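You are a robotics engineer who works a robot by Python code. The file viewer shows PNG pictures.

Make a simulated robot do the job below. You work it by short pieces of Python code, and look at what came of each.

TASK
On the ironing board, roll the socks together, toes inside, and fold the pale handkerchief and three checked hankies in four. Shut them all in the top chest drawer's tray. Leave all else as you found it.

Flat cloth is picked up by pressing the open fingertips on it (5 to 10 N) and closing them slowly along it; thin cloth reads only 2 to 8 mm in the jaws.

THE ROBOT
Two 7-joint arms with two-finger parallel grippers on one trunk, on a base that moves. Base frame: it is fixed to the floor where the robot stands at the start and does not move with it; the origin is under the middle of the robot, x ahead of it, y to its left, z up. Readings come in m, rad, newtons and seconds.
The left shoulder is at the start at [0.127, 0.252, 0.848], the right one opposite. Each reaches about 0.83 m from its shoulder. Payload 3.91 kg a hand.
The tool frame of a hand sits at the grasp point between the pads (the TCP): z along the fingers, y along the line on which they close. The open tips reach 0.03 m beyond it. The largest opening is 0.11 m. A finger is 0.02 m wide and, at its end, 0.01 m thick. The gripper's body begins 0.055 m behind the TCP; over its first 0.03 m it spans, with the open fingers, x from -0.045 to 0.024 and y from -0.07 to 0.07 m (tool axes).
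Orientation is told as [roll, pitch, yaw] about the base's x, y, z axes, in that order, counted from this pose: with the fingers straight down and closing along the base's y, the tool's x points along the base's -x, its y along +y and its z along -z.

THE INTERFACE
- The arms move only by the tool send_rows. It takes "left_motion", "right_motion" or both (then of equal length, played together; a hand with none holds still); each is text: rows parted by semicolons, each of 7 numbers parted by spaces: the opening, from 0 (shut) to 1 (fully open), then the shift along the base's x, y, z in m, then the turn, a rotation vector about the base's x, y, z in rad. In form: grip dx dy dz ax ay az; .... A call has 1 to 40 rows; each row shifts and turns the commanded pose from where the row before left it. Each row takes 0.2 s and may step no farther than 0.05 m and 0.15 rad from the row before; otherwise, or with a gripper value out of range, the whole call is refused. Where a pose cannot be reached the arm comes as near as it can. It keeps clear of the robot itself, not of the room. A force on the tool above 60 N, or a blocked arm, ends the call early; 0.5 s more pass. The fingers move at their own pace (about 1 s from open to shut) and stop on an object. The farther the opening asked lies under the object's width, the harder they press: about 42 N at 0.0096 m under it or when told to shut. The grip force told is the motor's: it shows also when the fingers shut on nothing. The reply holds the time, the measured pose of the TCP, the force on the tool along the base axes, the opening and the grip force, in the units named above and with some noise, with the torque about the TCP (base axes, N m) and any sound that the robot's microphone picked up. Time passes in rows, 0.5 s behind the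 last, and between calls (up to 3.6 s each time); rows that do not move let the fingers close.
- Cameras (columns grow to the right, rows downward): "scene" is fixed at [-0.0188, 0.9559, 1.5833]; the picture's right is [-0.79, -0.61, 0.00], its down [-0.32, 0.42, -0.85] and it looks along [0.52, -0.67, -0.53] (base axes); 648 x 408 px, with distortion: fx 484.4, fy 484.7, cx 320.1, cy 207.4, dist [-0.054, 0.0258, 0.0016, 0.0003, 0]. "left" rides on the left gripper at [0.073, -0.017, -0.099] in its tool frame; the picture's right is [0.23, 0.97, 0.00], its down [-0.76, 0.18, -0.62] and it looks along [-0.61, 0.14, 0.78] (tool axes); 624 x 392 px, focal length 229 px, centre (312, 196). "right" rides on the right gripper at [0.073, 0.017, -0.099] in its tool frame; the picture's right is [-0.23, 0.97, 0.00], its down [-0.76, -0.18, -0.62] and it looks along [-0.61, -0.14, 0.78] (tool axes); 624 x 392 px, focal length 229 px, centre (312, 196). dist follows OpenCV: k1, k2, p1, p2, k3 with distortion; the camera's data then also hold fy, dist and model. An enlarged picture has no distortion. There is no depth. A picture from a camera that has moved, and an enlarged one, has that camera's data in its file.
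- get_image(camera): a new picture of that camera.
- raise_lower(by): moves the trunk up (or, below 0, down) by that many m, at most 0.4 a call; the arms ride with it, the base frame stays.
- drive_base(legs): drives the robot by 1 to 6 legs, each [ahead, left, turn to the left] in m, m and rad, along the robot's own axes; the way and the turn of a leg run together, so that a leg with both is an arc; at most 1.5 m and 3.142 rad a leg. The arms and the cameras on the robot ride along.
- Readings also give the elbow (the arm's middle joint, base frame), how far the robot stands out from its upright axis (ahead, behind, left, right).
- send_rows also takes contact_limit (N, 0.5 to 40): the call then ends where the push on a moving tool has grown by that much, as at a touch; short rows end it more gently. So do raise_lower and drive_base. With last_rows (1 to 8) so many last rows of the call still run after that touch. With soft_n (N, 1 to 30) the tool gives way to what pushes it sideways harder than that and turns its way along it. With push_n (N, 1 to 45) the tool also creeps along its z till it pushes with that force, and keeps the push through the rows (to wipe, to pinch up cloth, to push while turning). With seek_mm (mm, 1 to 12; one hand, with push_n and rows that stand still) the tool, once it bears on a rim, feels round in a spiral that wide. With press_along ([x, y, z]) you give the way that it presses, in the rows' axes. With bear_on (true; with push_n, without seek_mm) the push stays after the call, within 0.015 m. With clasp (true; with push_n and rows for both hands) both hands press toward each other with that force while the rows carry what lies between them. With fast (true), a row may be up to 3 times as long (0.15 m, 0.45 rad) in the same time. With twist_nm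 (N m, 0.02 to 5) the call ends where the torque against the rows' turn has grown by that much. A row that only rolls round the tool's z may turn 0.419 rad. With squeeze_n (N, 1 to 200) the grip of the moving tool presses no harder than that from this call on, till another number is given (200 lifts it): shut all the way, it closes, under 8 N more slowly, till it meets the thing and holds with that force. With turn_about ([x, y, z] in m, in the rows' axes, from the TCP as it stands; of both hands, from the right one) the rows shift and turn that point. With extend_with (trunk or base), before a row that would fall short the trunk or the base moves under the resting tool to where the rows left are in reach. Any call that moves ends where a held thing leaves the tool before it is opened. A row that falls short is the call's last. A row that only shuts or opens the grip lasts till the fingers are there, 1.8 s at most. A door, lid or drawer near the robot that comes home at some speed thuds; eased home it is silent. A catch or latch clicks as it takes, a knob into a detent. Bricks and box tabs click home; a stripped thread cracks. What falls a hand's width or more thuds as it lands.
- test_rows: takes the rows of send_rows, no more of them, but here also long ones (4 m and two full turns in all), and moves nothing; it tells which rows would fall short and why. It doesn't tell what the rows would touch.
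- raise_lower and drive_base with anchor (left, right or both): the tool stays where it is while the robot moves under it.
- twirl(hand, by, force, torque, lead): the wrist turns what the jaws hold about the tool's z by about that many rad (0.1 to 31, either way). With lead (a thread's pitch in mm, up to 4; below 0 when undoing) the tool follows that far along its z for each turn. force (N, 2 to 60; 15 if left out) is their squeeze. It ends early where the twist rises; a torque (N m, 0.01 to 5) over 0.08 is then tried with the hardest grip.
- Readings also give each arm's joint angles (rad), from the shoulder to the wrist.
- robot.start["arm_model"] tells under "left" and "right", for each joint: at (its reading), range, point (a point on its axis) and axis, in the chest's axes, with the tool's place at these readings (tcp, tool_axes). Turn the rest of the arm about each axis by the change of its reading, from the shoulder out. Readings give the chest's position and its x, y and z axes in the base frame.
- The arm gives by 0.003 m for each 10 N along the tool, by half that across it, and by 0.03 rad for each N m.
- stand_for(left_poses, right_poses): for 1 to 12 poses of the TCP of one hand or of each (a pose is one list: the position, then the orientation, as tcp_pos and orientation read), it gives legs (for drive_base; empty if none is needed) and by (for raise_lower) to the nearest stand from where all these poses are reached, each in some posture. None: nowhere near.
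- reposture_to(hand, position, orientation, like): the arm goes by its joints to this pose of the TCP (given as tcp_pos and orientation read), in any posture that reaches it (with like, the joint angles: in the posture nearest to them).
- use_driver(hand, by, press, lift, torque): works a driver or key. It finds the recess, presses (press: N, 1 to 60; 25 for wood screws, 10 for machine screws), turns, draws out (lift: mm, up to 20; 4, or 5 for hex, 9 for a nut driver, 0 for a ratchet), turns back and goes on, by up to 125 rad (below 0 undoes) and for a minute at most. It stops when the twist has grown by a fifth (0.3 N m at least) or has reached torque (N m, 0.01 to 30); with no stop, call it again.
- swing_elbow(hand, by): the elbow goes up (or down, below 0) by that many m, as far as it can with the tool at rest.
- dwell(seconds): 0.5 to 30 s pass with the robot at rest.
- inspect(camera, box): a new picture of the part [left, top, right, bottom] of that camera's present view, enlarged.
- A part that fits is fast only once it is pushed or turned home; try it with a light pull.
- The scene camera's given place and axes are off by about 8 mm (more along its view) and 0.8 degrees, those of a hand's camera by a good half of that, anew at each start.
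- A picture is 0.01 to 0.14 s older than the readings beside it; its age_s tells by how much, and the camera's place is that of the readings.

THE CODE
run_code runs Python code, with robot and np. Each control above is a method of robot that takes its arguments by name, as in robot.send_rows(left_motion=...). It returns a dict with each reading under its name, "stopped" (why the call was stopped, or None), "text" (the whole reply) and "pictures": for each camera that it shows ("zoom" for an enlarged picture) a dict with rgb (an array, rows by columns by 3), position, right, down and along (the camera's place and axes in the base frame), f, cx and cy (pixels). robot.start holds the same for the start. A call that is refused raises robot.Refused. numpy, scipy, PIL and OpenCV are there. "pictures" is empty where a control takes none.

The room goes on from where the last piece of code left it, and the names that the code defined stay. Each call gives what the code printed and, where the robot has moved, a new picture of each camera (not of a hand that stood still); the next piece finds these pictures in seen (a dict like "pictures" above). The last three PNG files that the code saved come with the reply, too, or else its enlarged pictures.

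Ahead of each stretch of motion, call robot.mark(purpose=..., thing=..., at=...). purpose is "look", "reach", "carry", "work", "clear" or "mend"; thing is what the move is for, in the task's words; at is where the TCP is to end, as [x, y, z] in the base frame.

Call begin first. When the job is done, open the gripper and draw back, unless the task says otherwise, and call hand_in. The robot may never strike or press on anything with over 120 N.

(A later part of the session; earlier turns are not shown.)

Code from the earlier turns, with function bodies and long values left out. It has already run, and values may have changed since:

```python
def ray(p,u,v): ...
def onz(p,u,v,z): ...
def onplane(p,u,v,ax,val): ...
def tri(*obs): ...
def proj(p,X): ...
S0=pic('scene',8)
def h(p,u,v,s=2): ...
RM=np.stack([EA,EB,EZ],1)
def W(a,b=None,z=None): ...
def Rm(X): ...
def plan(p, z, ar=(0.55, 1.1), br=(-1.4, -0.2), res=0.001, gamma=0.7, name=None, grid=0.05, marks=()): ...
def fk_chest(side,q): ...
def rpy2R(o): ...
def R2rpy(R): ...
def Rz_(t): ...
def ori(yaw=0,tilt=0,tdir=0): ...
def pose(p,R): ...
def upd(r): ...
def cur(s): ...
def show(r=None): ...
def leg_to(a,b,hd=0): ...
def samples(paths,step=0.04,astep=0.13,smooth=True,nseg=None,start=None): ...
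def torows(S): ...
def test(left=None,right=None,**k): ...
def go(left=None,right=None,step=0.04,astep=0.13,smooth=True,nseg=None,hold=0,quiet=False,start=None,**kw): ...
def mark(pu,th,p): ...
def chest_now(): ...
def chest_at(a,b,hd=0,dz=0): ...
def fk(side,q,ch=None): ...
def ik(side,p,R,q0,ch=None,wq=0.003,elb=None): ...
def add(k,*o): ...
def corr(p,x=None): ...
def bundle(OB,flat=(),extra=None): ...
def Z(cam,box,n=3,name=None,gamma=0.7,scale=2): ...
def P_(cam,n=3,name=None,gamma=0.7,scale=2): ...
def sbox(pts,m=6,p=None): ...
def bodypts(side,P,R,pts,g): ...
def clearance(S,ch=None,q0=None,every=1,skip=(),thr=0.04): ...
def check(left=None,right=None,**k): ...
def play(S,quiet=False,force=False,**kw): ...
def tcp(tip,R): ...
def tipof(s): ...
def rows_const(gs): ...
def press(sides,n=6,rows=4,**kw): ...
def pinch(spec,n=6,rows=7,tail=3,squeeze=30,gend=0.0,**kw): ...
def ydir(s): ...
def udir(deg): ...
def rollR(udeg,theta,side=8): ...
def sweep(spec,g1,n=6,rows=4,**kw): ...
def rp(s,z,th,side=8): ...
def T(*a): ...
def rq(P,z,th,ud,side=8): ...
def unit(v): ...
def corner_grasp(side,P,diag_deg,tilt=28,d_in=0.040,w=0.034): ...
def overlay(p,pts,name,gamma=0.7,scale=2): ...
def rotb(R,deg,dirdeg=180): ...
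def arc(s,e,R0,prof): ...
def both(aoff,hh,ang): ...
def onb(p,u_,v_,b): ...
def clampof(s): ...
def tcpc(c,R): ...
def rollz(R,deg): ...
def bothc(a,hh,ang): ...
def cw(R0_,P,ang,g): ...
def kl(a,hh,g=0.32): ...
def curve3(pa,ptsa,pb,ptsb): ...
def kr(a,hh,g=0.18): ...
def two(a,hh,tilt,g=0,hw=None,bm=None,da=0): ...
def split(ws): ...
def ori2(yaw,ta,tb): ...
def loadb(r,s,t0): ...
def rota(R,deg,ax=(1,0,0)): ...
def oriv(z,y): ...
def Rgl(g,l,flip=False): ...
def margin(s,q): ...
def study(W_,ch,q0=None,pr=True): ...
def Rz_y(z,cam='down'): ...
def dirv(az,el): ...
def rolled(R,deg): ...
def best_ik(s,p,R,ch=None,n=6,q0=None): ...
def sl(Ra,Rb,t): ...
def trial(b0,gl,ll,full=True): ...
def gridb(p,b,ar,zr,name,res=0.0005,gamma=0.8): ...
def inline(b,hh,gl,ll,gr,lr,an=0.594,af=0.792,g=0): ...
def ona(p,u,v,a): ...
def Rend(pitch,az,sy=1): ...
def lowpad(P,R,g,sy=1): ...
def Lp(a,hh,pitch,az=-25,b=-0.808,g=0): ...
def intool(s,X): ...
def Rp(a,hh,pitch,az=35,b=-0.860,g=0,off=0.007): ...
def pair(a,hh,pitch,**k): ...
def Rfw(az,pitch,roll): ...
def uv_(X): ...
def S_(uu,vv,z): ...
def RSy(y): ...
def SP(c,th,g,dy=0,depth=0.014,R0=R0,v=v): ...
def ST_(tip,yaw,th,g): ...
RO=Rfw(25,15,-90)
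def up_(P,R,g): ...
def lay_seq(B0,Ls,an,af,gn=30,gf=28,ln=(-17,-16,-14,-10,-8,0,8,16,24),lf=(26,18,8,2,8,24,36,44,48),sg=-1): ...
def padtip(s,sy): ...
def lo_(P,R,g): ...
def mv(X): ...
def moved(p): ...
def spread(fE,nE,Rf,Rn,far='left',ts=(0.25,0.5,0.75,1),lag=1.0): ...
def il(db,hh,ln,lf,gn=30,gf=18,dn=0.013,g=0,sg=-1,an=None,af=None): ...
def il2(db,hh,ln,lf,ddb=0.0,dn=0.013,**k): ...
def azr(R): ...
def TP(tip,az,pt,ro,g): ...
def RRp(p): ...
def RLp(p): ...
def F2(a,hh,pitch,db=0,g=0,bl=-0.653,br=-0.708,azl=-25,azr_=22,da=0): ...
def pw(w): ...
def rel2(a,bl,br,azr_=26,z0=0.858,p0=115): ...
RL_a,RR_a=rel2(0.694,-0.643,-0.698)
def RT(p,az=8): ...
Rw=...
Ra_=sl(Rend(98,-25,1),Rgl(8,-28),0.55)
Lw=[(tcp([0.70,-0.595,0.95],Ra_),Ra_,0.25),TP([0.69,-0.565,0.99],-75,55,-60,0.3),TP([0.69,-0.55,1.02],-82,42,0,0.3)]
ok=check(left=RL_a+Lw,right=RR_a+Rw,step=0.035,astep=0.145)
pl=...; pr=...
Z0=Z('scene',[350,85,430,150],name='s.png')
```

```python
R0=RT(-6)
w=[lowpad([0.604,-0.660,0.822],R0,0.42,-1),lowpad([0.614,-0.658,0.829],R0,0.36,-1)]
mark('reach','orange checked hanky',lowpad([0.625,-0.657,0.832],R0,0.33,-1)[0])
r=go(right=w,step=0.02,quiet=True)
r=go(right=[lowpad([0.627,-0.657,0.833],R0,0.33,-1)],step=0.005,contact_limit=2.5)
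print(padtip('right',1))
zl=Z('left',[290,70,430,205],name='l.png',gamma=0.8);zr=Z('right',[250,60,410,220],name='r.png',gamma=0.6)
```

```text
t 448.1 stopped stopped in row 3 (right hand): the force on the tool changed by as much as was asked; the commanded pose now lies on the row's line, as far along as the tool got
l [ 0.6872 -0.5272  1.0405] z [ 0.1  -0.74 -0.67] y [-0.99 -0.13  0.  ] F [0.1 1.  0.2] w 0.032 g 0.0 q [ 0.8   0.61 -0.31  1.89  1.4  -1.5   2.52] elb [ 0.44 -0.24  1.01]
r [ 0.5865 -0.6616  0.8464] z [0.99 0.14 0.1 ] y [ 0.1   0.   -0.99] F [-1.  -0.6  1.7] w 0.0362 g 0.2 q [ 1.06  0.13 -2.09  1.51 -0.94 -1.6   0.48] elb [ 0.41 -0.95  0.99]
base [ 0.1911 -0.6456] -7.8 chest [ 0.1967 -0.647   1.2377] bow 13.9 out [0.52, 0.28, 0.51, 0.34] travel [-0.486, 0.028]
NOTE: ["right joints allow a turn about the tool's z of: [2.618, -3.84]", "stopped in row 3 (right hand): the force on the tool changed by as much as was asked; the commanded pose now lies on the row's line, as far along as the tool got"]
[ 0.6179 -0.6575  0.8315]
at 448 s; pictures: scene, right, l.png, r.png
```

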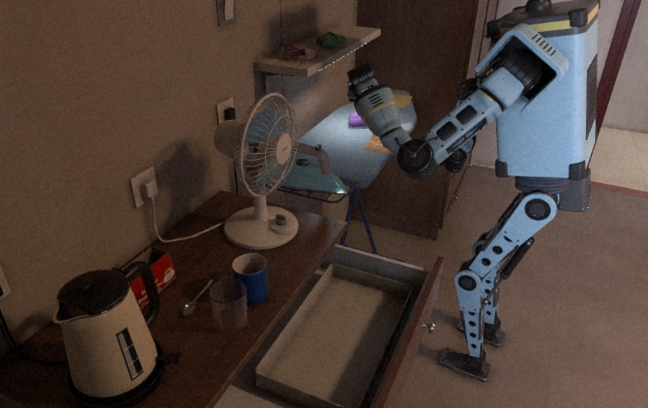

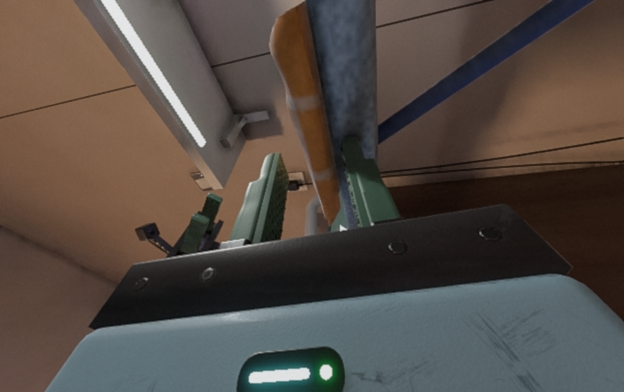

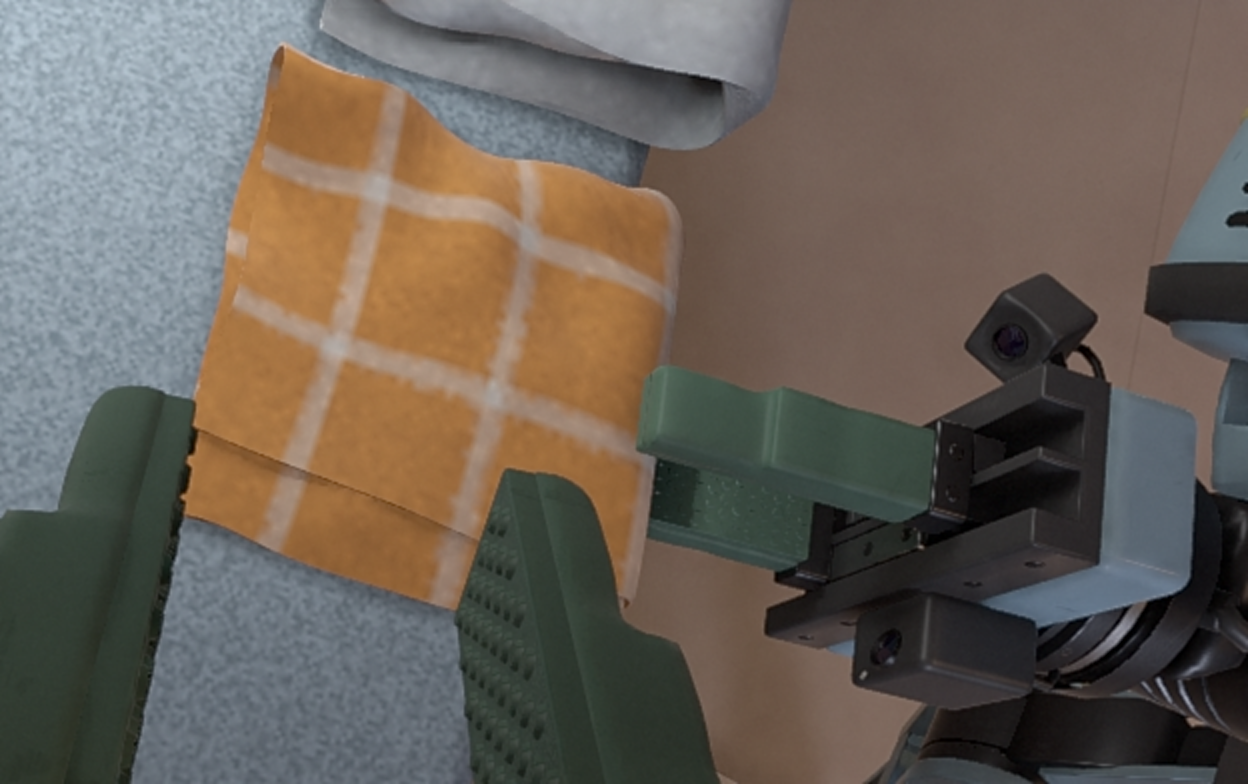

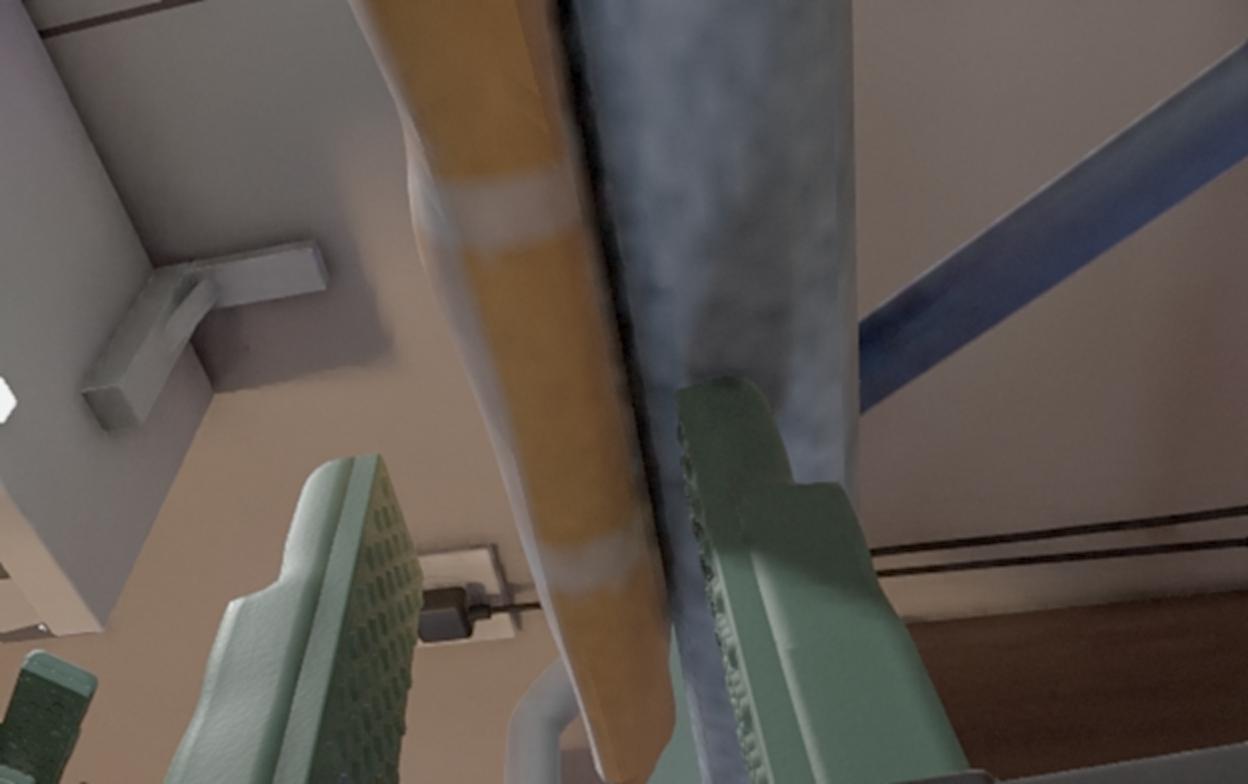

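```python
R0=RT(-6);R1=RT(-2)
mark('reach','orange checked hanky',tcp([0.628,-0.656,0.849],R1))
w=[lowpad([0.621,-0.657,0.8375],R0,0.3,-1),lowpad([0.626,-0.6565,0.843],RT(-4),0.24,-1),lowpad([0.629,-0.656,0.846],R1,0.12,-1),(tcp([0.629,-0.656,0.849],R1),R1,0)]
r=go(right=w,step=0.01,hold=4)
zl=Z('left',[290,70,430,205],name='l.png',gamma=0.8);zr=Z('right',[250,60,410,220],name='r.png',gamma=0.6)
```

```text
t 449.8 stopped None
l [ 0.686  -0.5275  1.0409] z [ 0.1  -0.74 -0.67] y [-0.99 -0.14  0.  ] F [-0.   1.2  0.6] w 0.032 g 0.0 q [ 0.8   0.61 -0.31  1.89  1.4  -1.5   2.52] elb [ 0.44 -0.24  1.01]
r [ 0.5936 -0.6611  0.8484] z [0.99 0.13 0.03] y [ 0.03  0.   -1.  ] F [-12.5  -3.1   3.6] w 0.0026 g 42.0 q [ 1.07  0.15 -2.05  1.56 -0.87 -1.55  0.46] elb [ 0.41 -0.95  1.  ]
base [ 0.1911 -0.6456] -7.8 chest [ 0.1953 -0.6471  1.2378] bow 13.9 out [0.52, 0.28, 0.51, 0.35] travel [-0.486, 0.028]
NOTE: ["right joints allow a turn about the tool's z of: [2.793, -3.84]"]
at 450 s; pictures: scene, right, l.png, r.png
```

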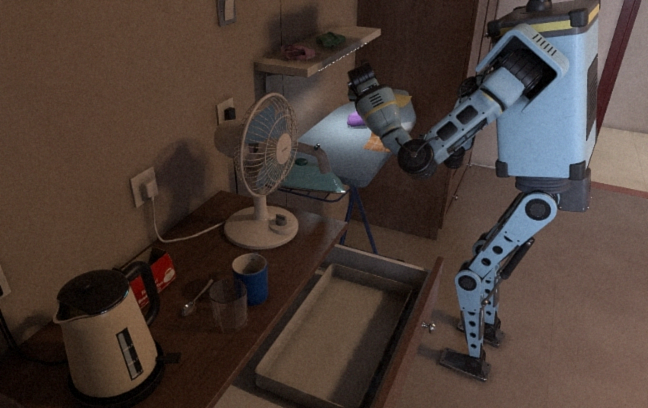

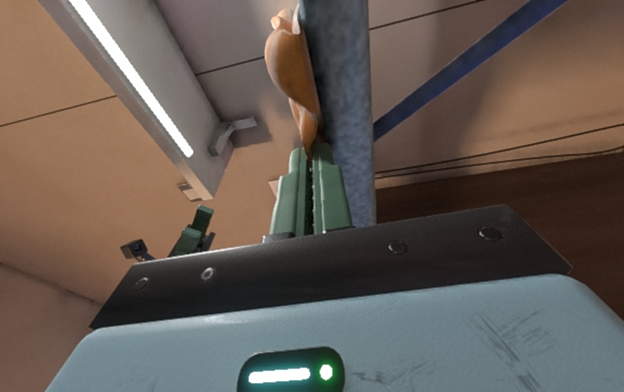

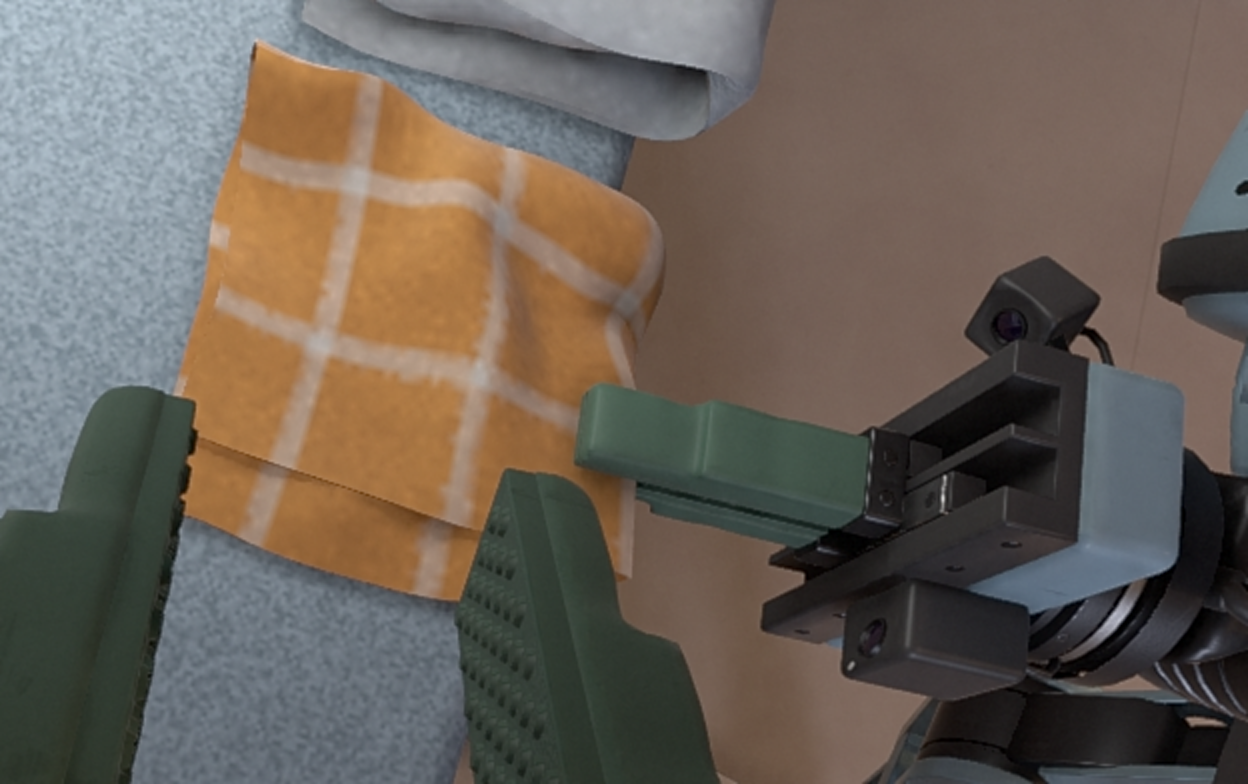

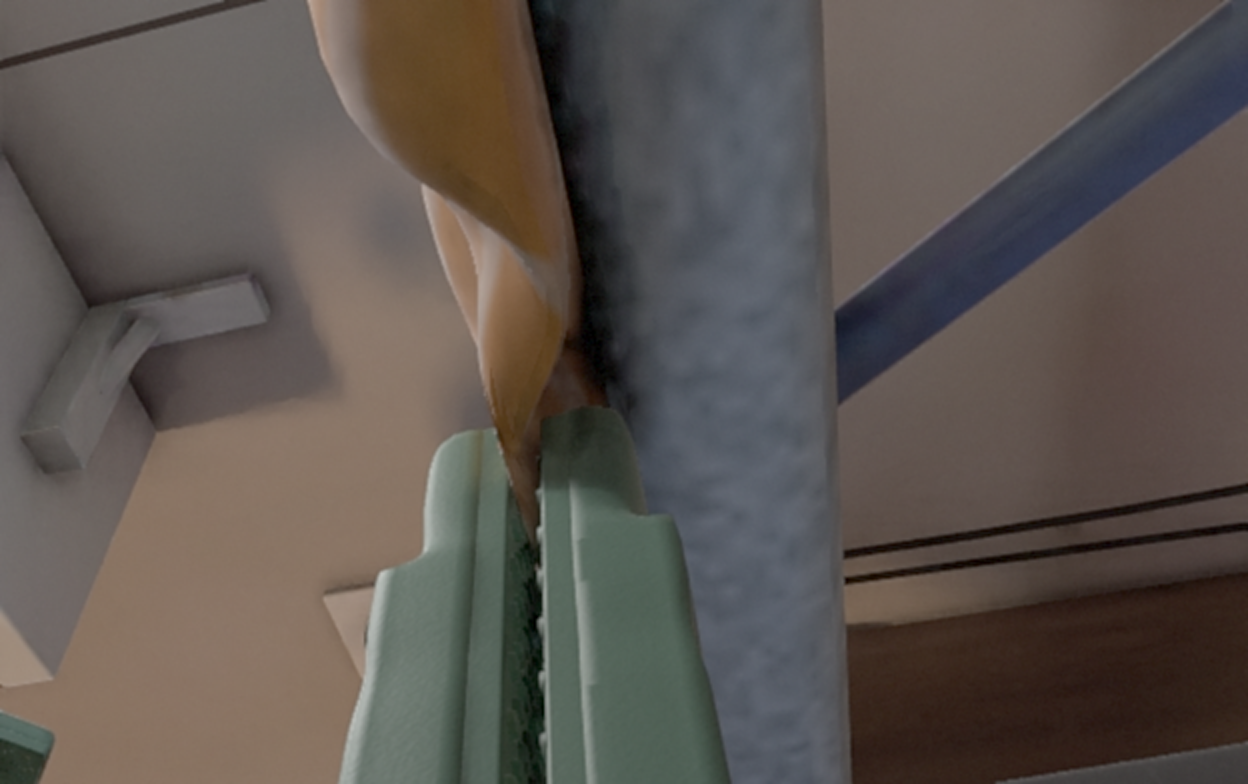

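```python
def TR(tip,p,az=8,g=0): R=RT(p,az);return (tcp(tip,R),R,g)
w=[TR([0.618,-0.657,0.862],5),TR([0.628,-0.659,0.915],24),TR([0.65,-0.68,0.975],38),TR([0.655,-0.82,0.995],40),TR([0.665,-0.972,0.975],40)]
print(check(right=w+[TR([0.64,-0.972,0.91],30),TR([0.612,-0.972,0.845],3)]))
mark('carry','orange checked hanky',TR([0.612,-0.972,0.845],3)[0])
r=go(right=w[:3],step=0.025,astep=0.1,hold=1)
zl=Z('left',[230,0,430,200],name='l.png',gamma=0.8);pr=P_('right',name='r.png');ps=Z('scene',[345,85,445,160],name='s.png')
```

```text
TEST 21 rows: every row is in reach
right ik err 0.0001 q [ 0.78  1.02 -1.56  1.8  -1.34 -0.96  0.79] elb [ 0.25 -1.18  1.06]
left ik err 0.0000 q [ 0.8   0.61 -0.31  1.89  1.4  -1.5   2.52] elb [ 0.44 -0.24  1.01]
hands (0.119, 'fing', 'body', 6)
near: {}
True
t 452.1 stopped None
l [ 0.6875 -0.5273  1.0402] z [ 0.1  -0.74 -0.67] y [-0.99 -0.14  0.  ] F [-0.3  1.1  0.8] w 0.032 g 0.1 q [ 0.8   0.61 -0.31  1.89  1.4  -1.51  2.52] elb [ 0.45 -0.24  1.01]
r [ 0.6322 -0.6836  0.9929] z [ 0.78  0.14 -0.61] y [-0.61 -0.01 -0.79] F [-0.3 -0.2  0.7] w 0.0026 g 42.0 q [ 1.41  0.33 -1.59  2.08  0.26 -1.48 -0.03] elb [ 0.47 -1.02  1.1 ]
base [ 0.1911 -0.6456] -7.8 chest [ 0.1974 -0.647   1.237 ] bow 14.1 out [0.52, 0.28, 0.51, 0.39] travel [-0.486, 0.028]
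NOTE: ["right joints allow a turn about the tool's z of: [3.142, -3.316]"]
at 453 s; pictures: scene, right, l.png, r.png, s.png
```

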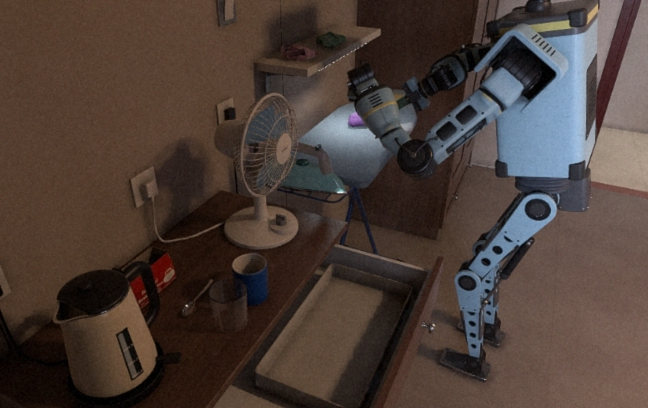

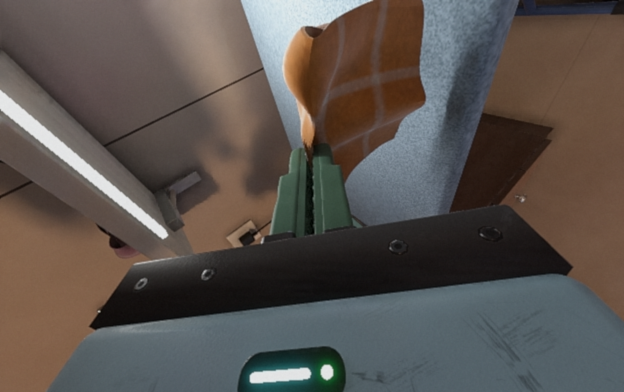

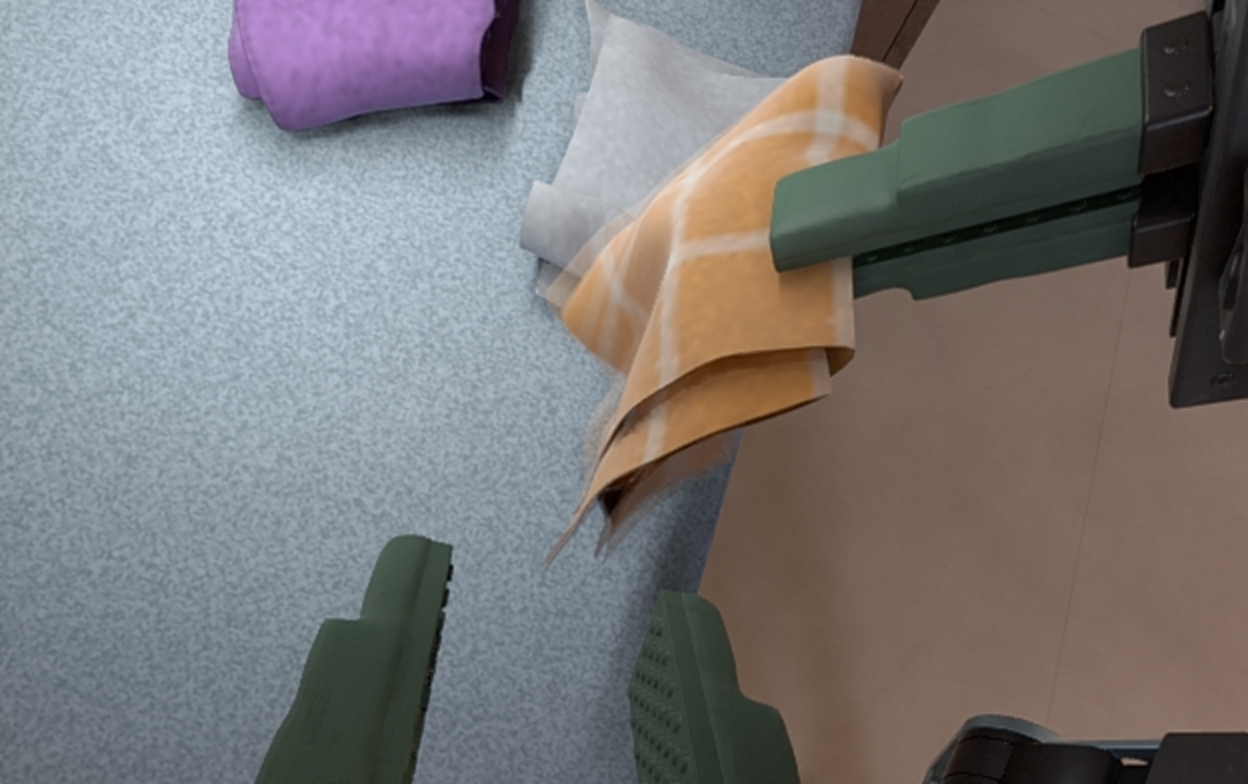

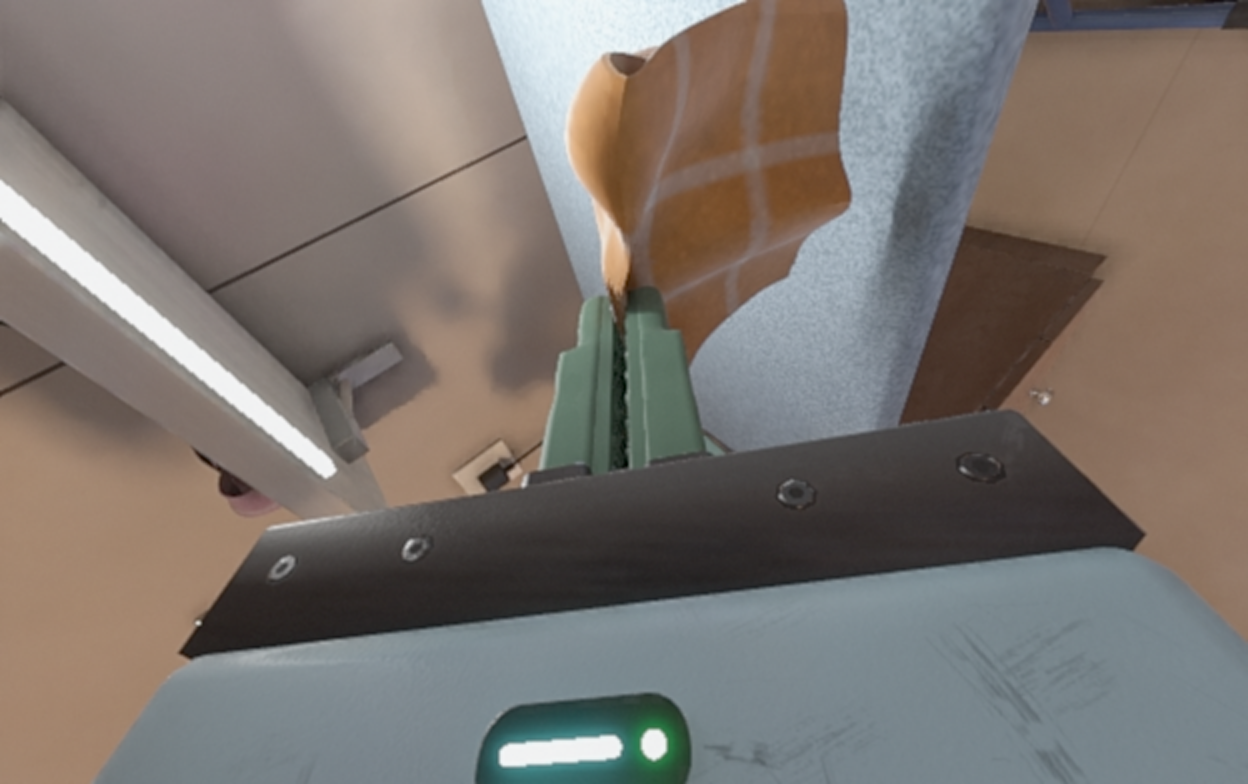

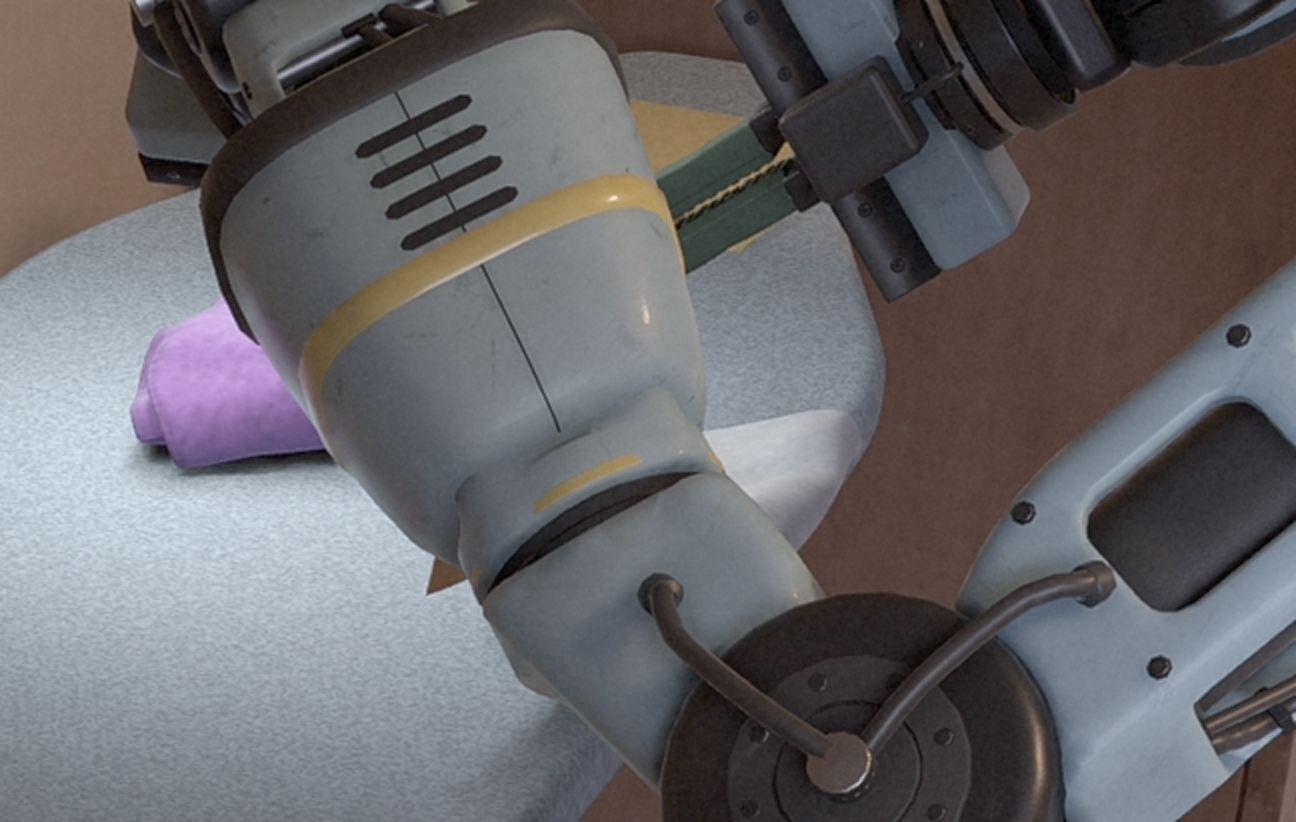

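```python
w=[TR([0.658,-0.80,0.995],38),TR([0.685,-0.93,0.985],36),TR([0.715,-0.970,0.952],33)]
w2=[TR([0.692,-0.971,0.920],30),TR([0.660,-0.972,0.895],22),TR([0.630,-0.973,0.870],12),TR([0.611,-0.974,0.848],4)]
print(check(right=w+w2))
r=go(right=w,step=0.035,astep=0.1,hold=2,quiet=True)
pr0=P_('right',name='r0.png')
r=go(right=w2,step=0.018,astep=0.1,hold=1)
pr=P_('right',name='r.png');ps=Z('scene',[345,85,445,160],name='s.png')
```

```text
TEST 18 rows: every row is in reach
right ik err 0.0001 q [ 0.72  1.04 -1.49  1.83 -1.34 -0.91  0.77] elb [ 0.24 -1.18  1.06]
left ik err 0.0000 q [ 0.81  0.61 -0.31  1.89  1.4  -1.51  2.53] elb [ 0.45 -0.24  1.01]
hands (0.117, 'fing', 'body', 0)
near: {}
True
t 458.6 stopped None
l [ 0.6873 -0.5273  1.0405] z [ 0.1  -0.74 -0.67] y [-0.99 -0.14  0.  ] F [-0.2  1.4  0.6] w 0.032 g 0.2 q [ 0.8   0.61 -0.31  1.89  1.4  -1.51  2.52] elb [ 0.45 -0.24  1.01]
r [ 0.5814 -0.9788  0.85  ] z [ 0.99  0.14 -0.06] y [-0.06 -0.   -1.  ] F [-0.1 -0.3  0.8] w 0.0026 g 42.5 q [ 0.62  1.03 -1.35  1.82 -1.39 -0.86  0.77] elb [ 0.22 -1.18  1.05]
base [ 0.1911 -0.6456] -7.8 chest [ 0.1971 -0.647   1.2373] bow 14.0 out [0.52, 0.28, 0.51, 0.6] travel [-0.486, 0.028]
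NOTE: ["right joints allow a turn about the tool's z of: [2.269, -3.84]"]
at 459 s; pictures: scene, right, r0.png, r.png, s.png
```

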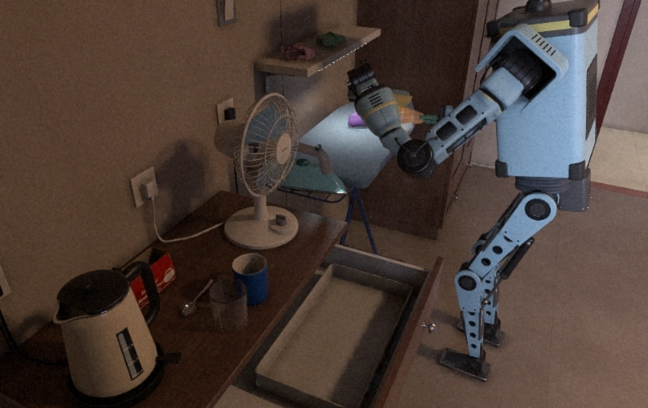

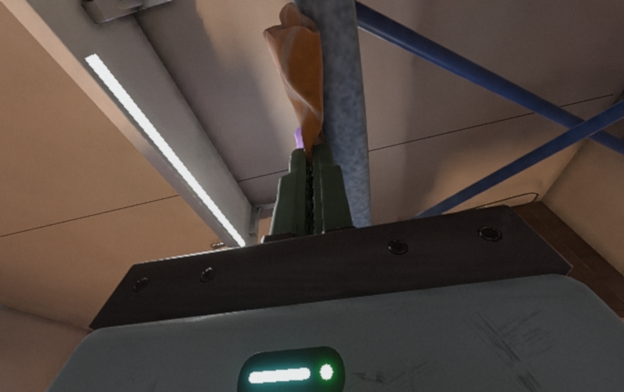

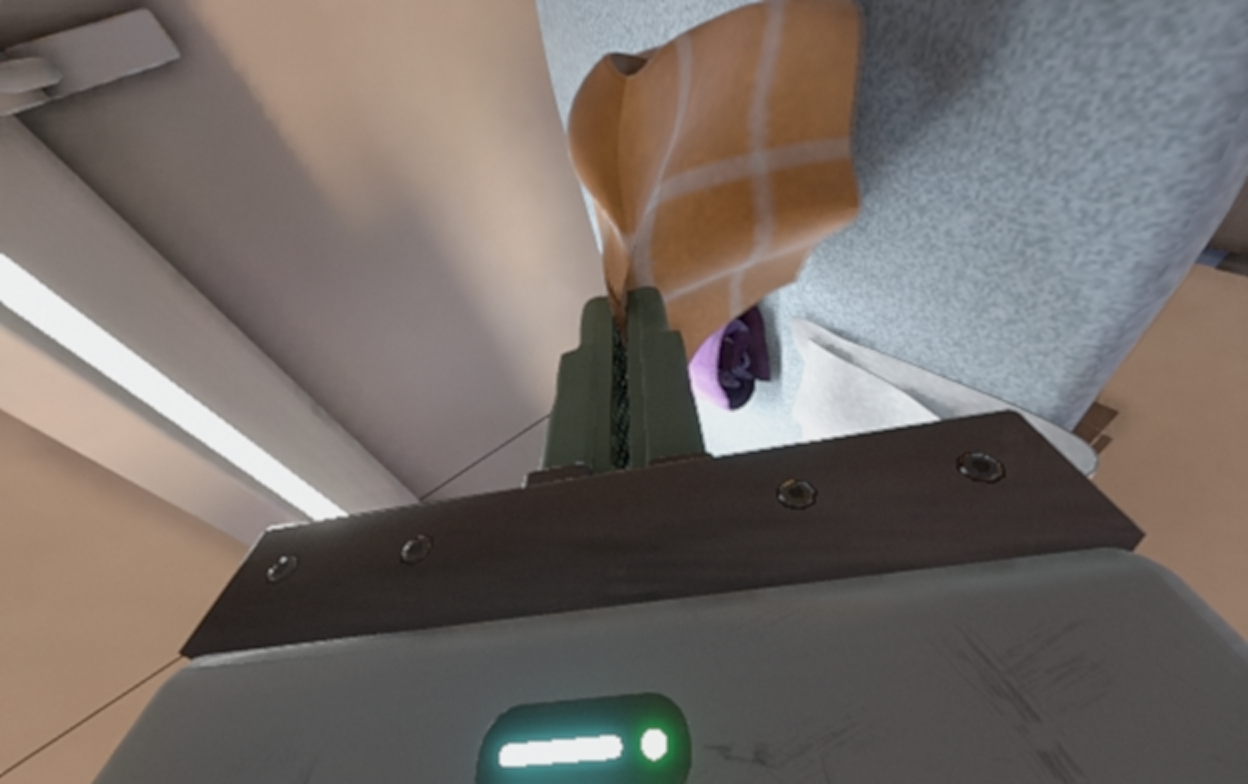

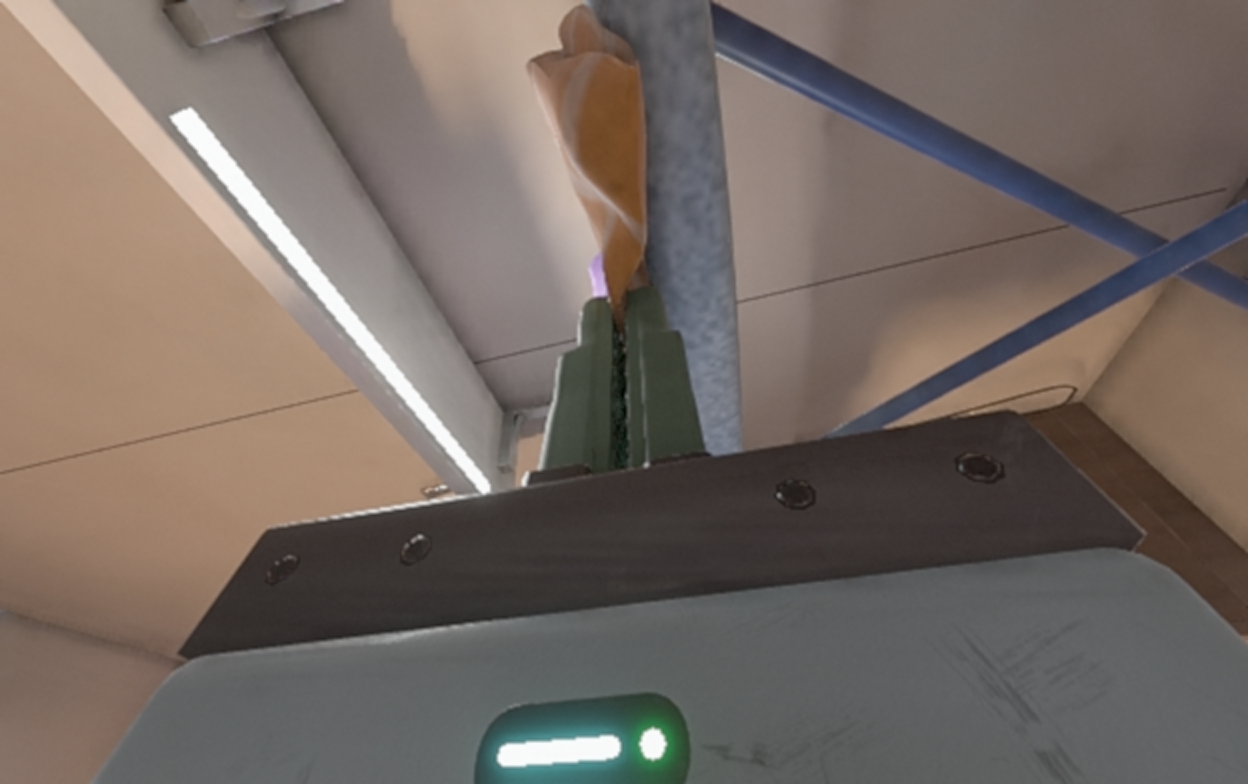

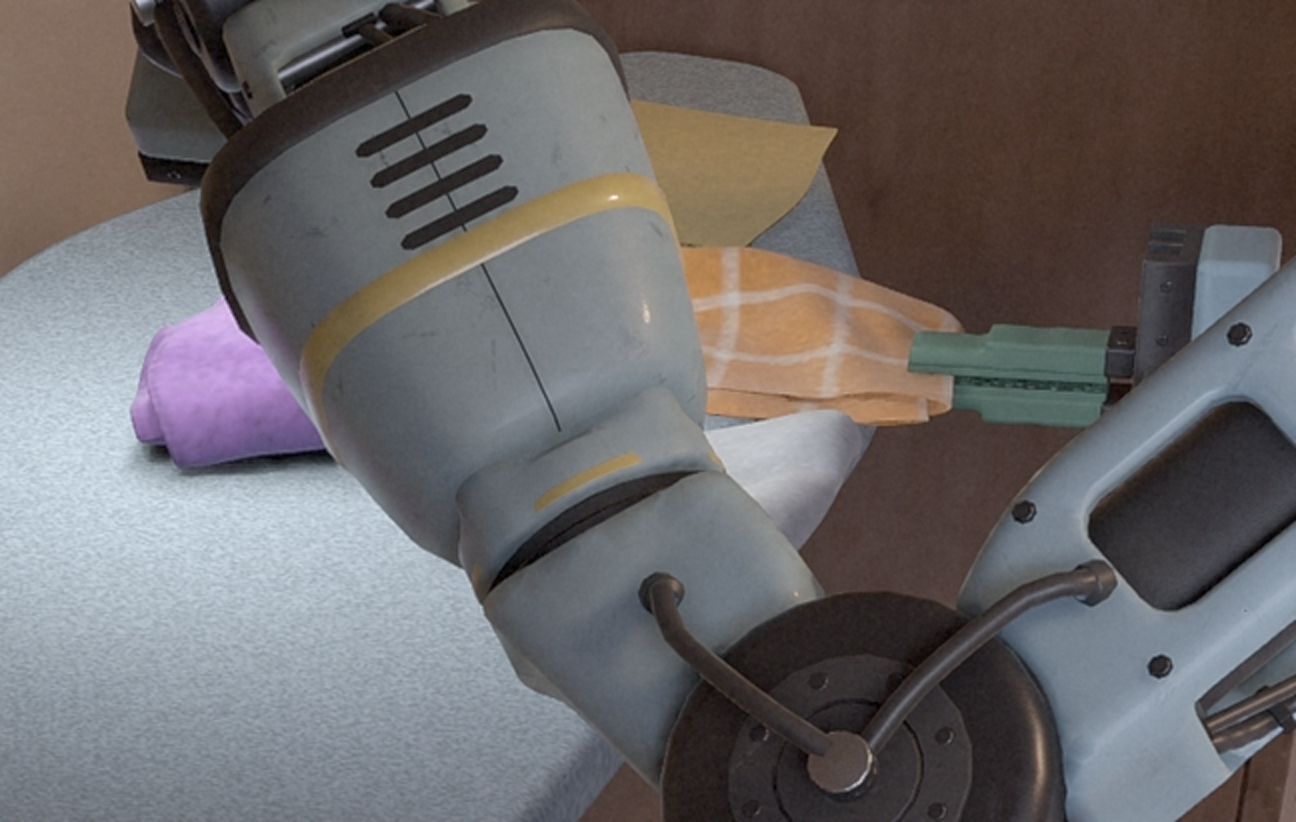

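```python
print(RM.T@RO)
w=[TR([0.611,-0.974,0.846],3,g=0.32),TR([0.575,-0.979,0.846],3,g=0.4)]
Rm1=sl(RT(3),RO,0.35);Rm2=sl(RT(3),RO,0.8)
w2=[(tcp([0.565,-0.955,0.92],Rm1),Rm1,0.55),(tcp([0.66,-0.87,1.11],Rm2),Rm2,0.75),up_([0.845,-0.795,1.20],RO,0.8)]
if check(right=w+w2):
    mark('clear','orange checked hanky',w[-1][0])
    r=go(right=w,step=0.02,nseg=[3,0],quiet=True)
    mark('reach','green checked hanky',w2[-1][0])
    r=go(right=w2,step=0.045)
    pr=P_('right',name='r.png');psh=Z('scene',[270,20,360,75],name='s.png',gamma=0.55);ps=Z('scene',[345,85,445,160],name='s2.png')
```

```text
[[ 0.4226 -0.2346  0.8754]
 [-0.9063 -0.1094  0.4082]
 [ 0.     -0.9659 -0.2588]]
TEST 15 rows: every row is in reach
right ik err 0.0001 q [ 1.7   0.67 -1.46  1.74  0.49 -0.58 -0.53] elb [ 0.43 -1.12  1.2 ]
left ik err 0.0000 q [ 0.8   0.61 -0.31  1.89  1.4  -1.51  2.53] elb [ 0.45 -0.24  1.01]
hands (0.276, 'cam', 'body', 16)
near: {}
t 463.5 stopped None
l [ 0.6872 -0.5275  1.0405] z [ 0.1  -0.74 -0.67] y [-0.99 -0.14  0.  ] F [0.  1.  0.6] w 0.032 g 0.0 q [ 0.8   0.61 -0.31  1.89  1.4  -1.5   2.52] elb [ 0.44 -0.24  1.01]
r [ 0.8081 -0.8117  1.1659] z [ 0.88  0.41 -0.26] y [-0.23 -0.11 -0.97] F [-0.4 -0.7  1. ] w 0.0883 g 0.0 q [ 1.63  0.66 -1.38  1.73  0.52 -0.6  -0.61] elb [ 0.43 -1.11  1.19]
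base [ 0.1909 -0.6457] -7.8 chest [ 0.1961 -0.647   1.2386] bow 13.8 out [0.68, 0.28, 0.51, 0.5] travel [-0.486, 0.028]
NOTE: ["right joints allow a turn about the tool's z of: [4.363, -4.014]"]
at 464 s; pictures: scene, right, r.png, s.png, s2.png
```

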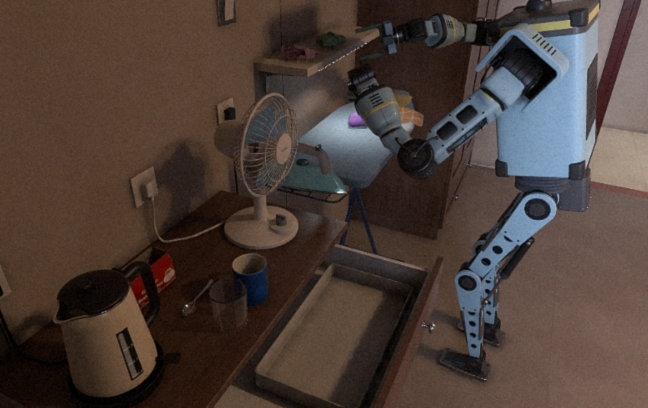

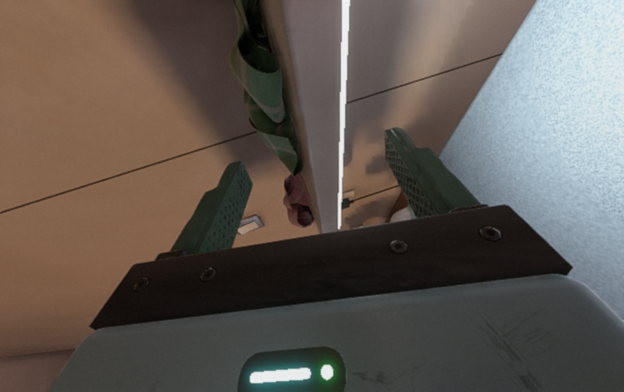

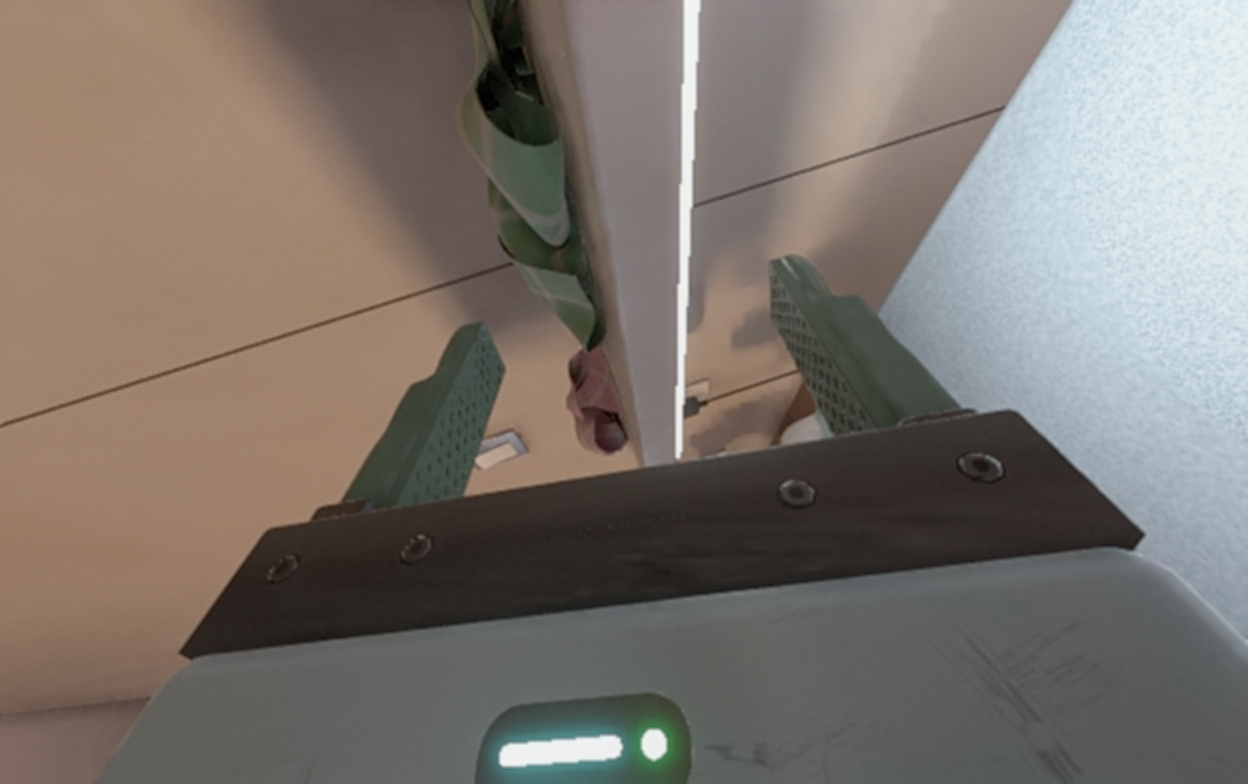

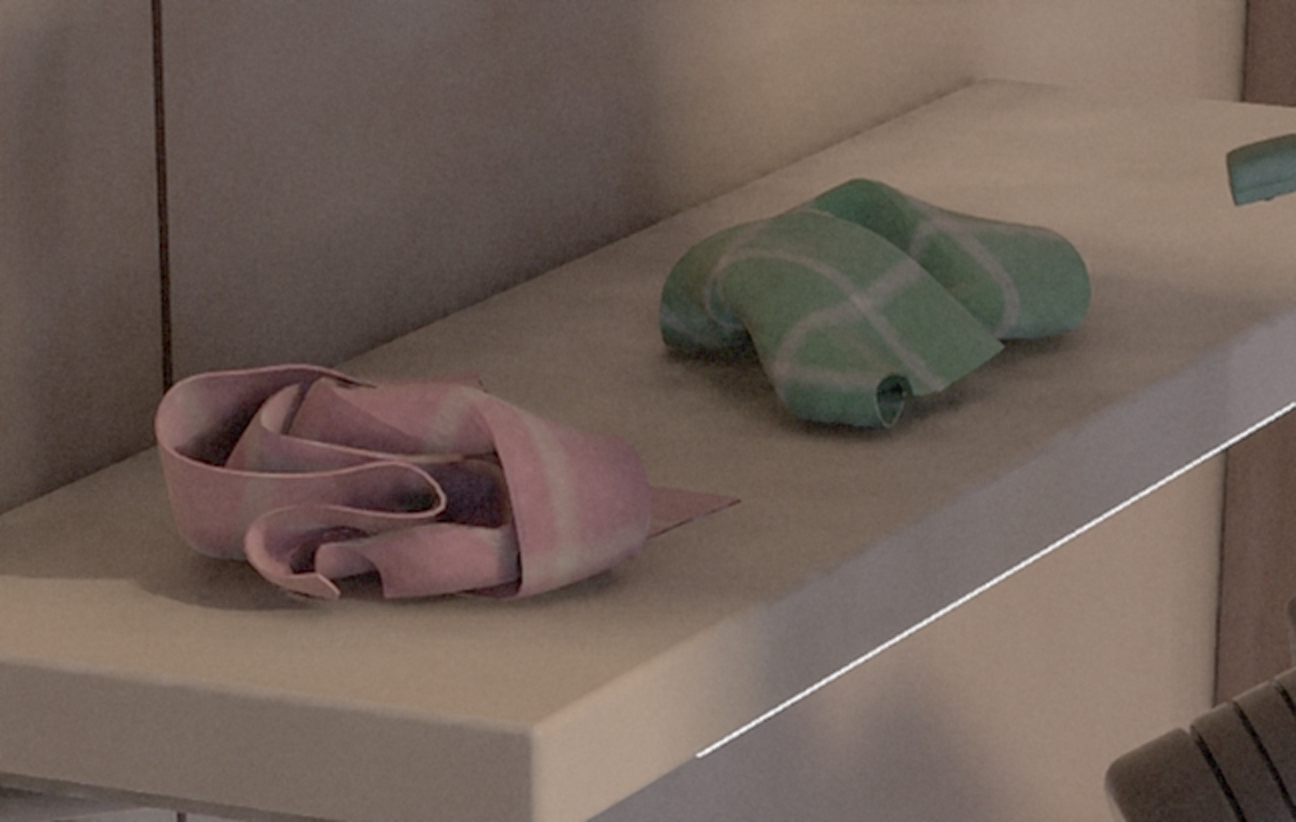

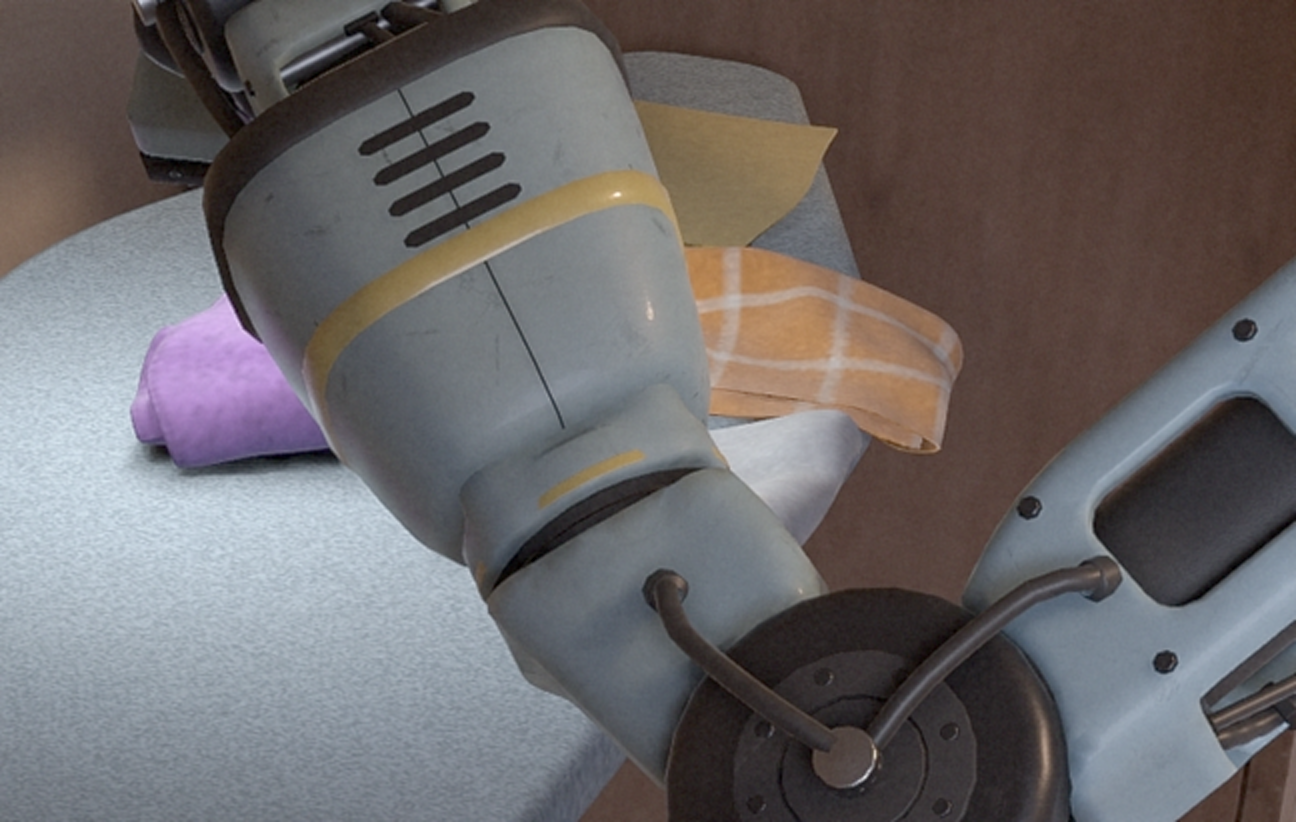

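```python
zr=Z('right',[215,60,345,190],name='r.png',gamma=0.5);zs=Z('scene',[312,28,352,54],name='s.png',gamma=0.5)
c=W([0.896,-0.7695,1.164]);print(proj(zr,c)*2,proj(zs,c)*2)
```

```text
[644.8142 427.0627] [879.6426 466.3985]
at 464 s; pictures: r.png, s.png
```

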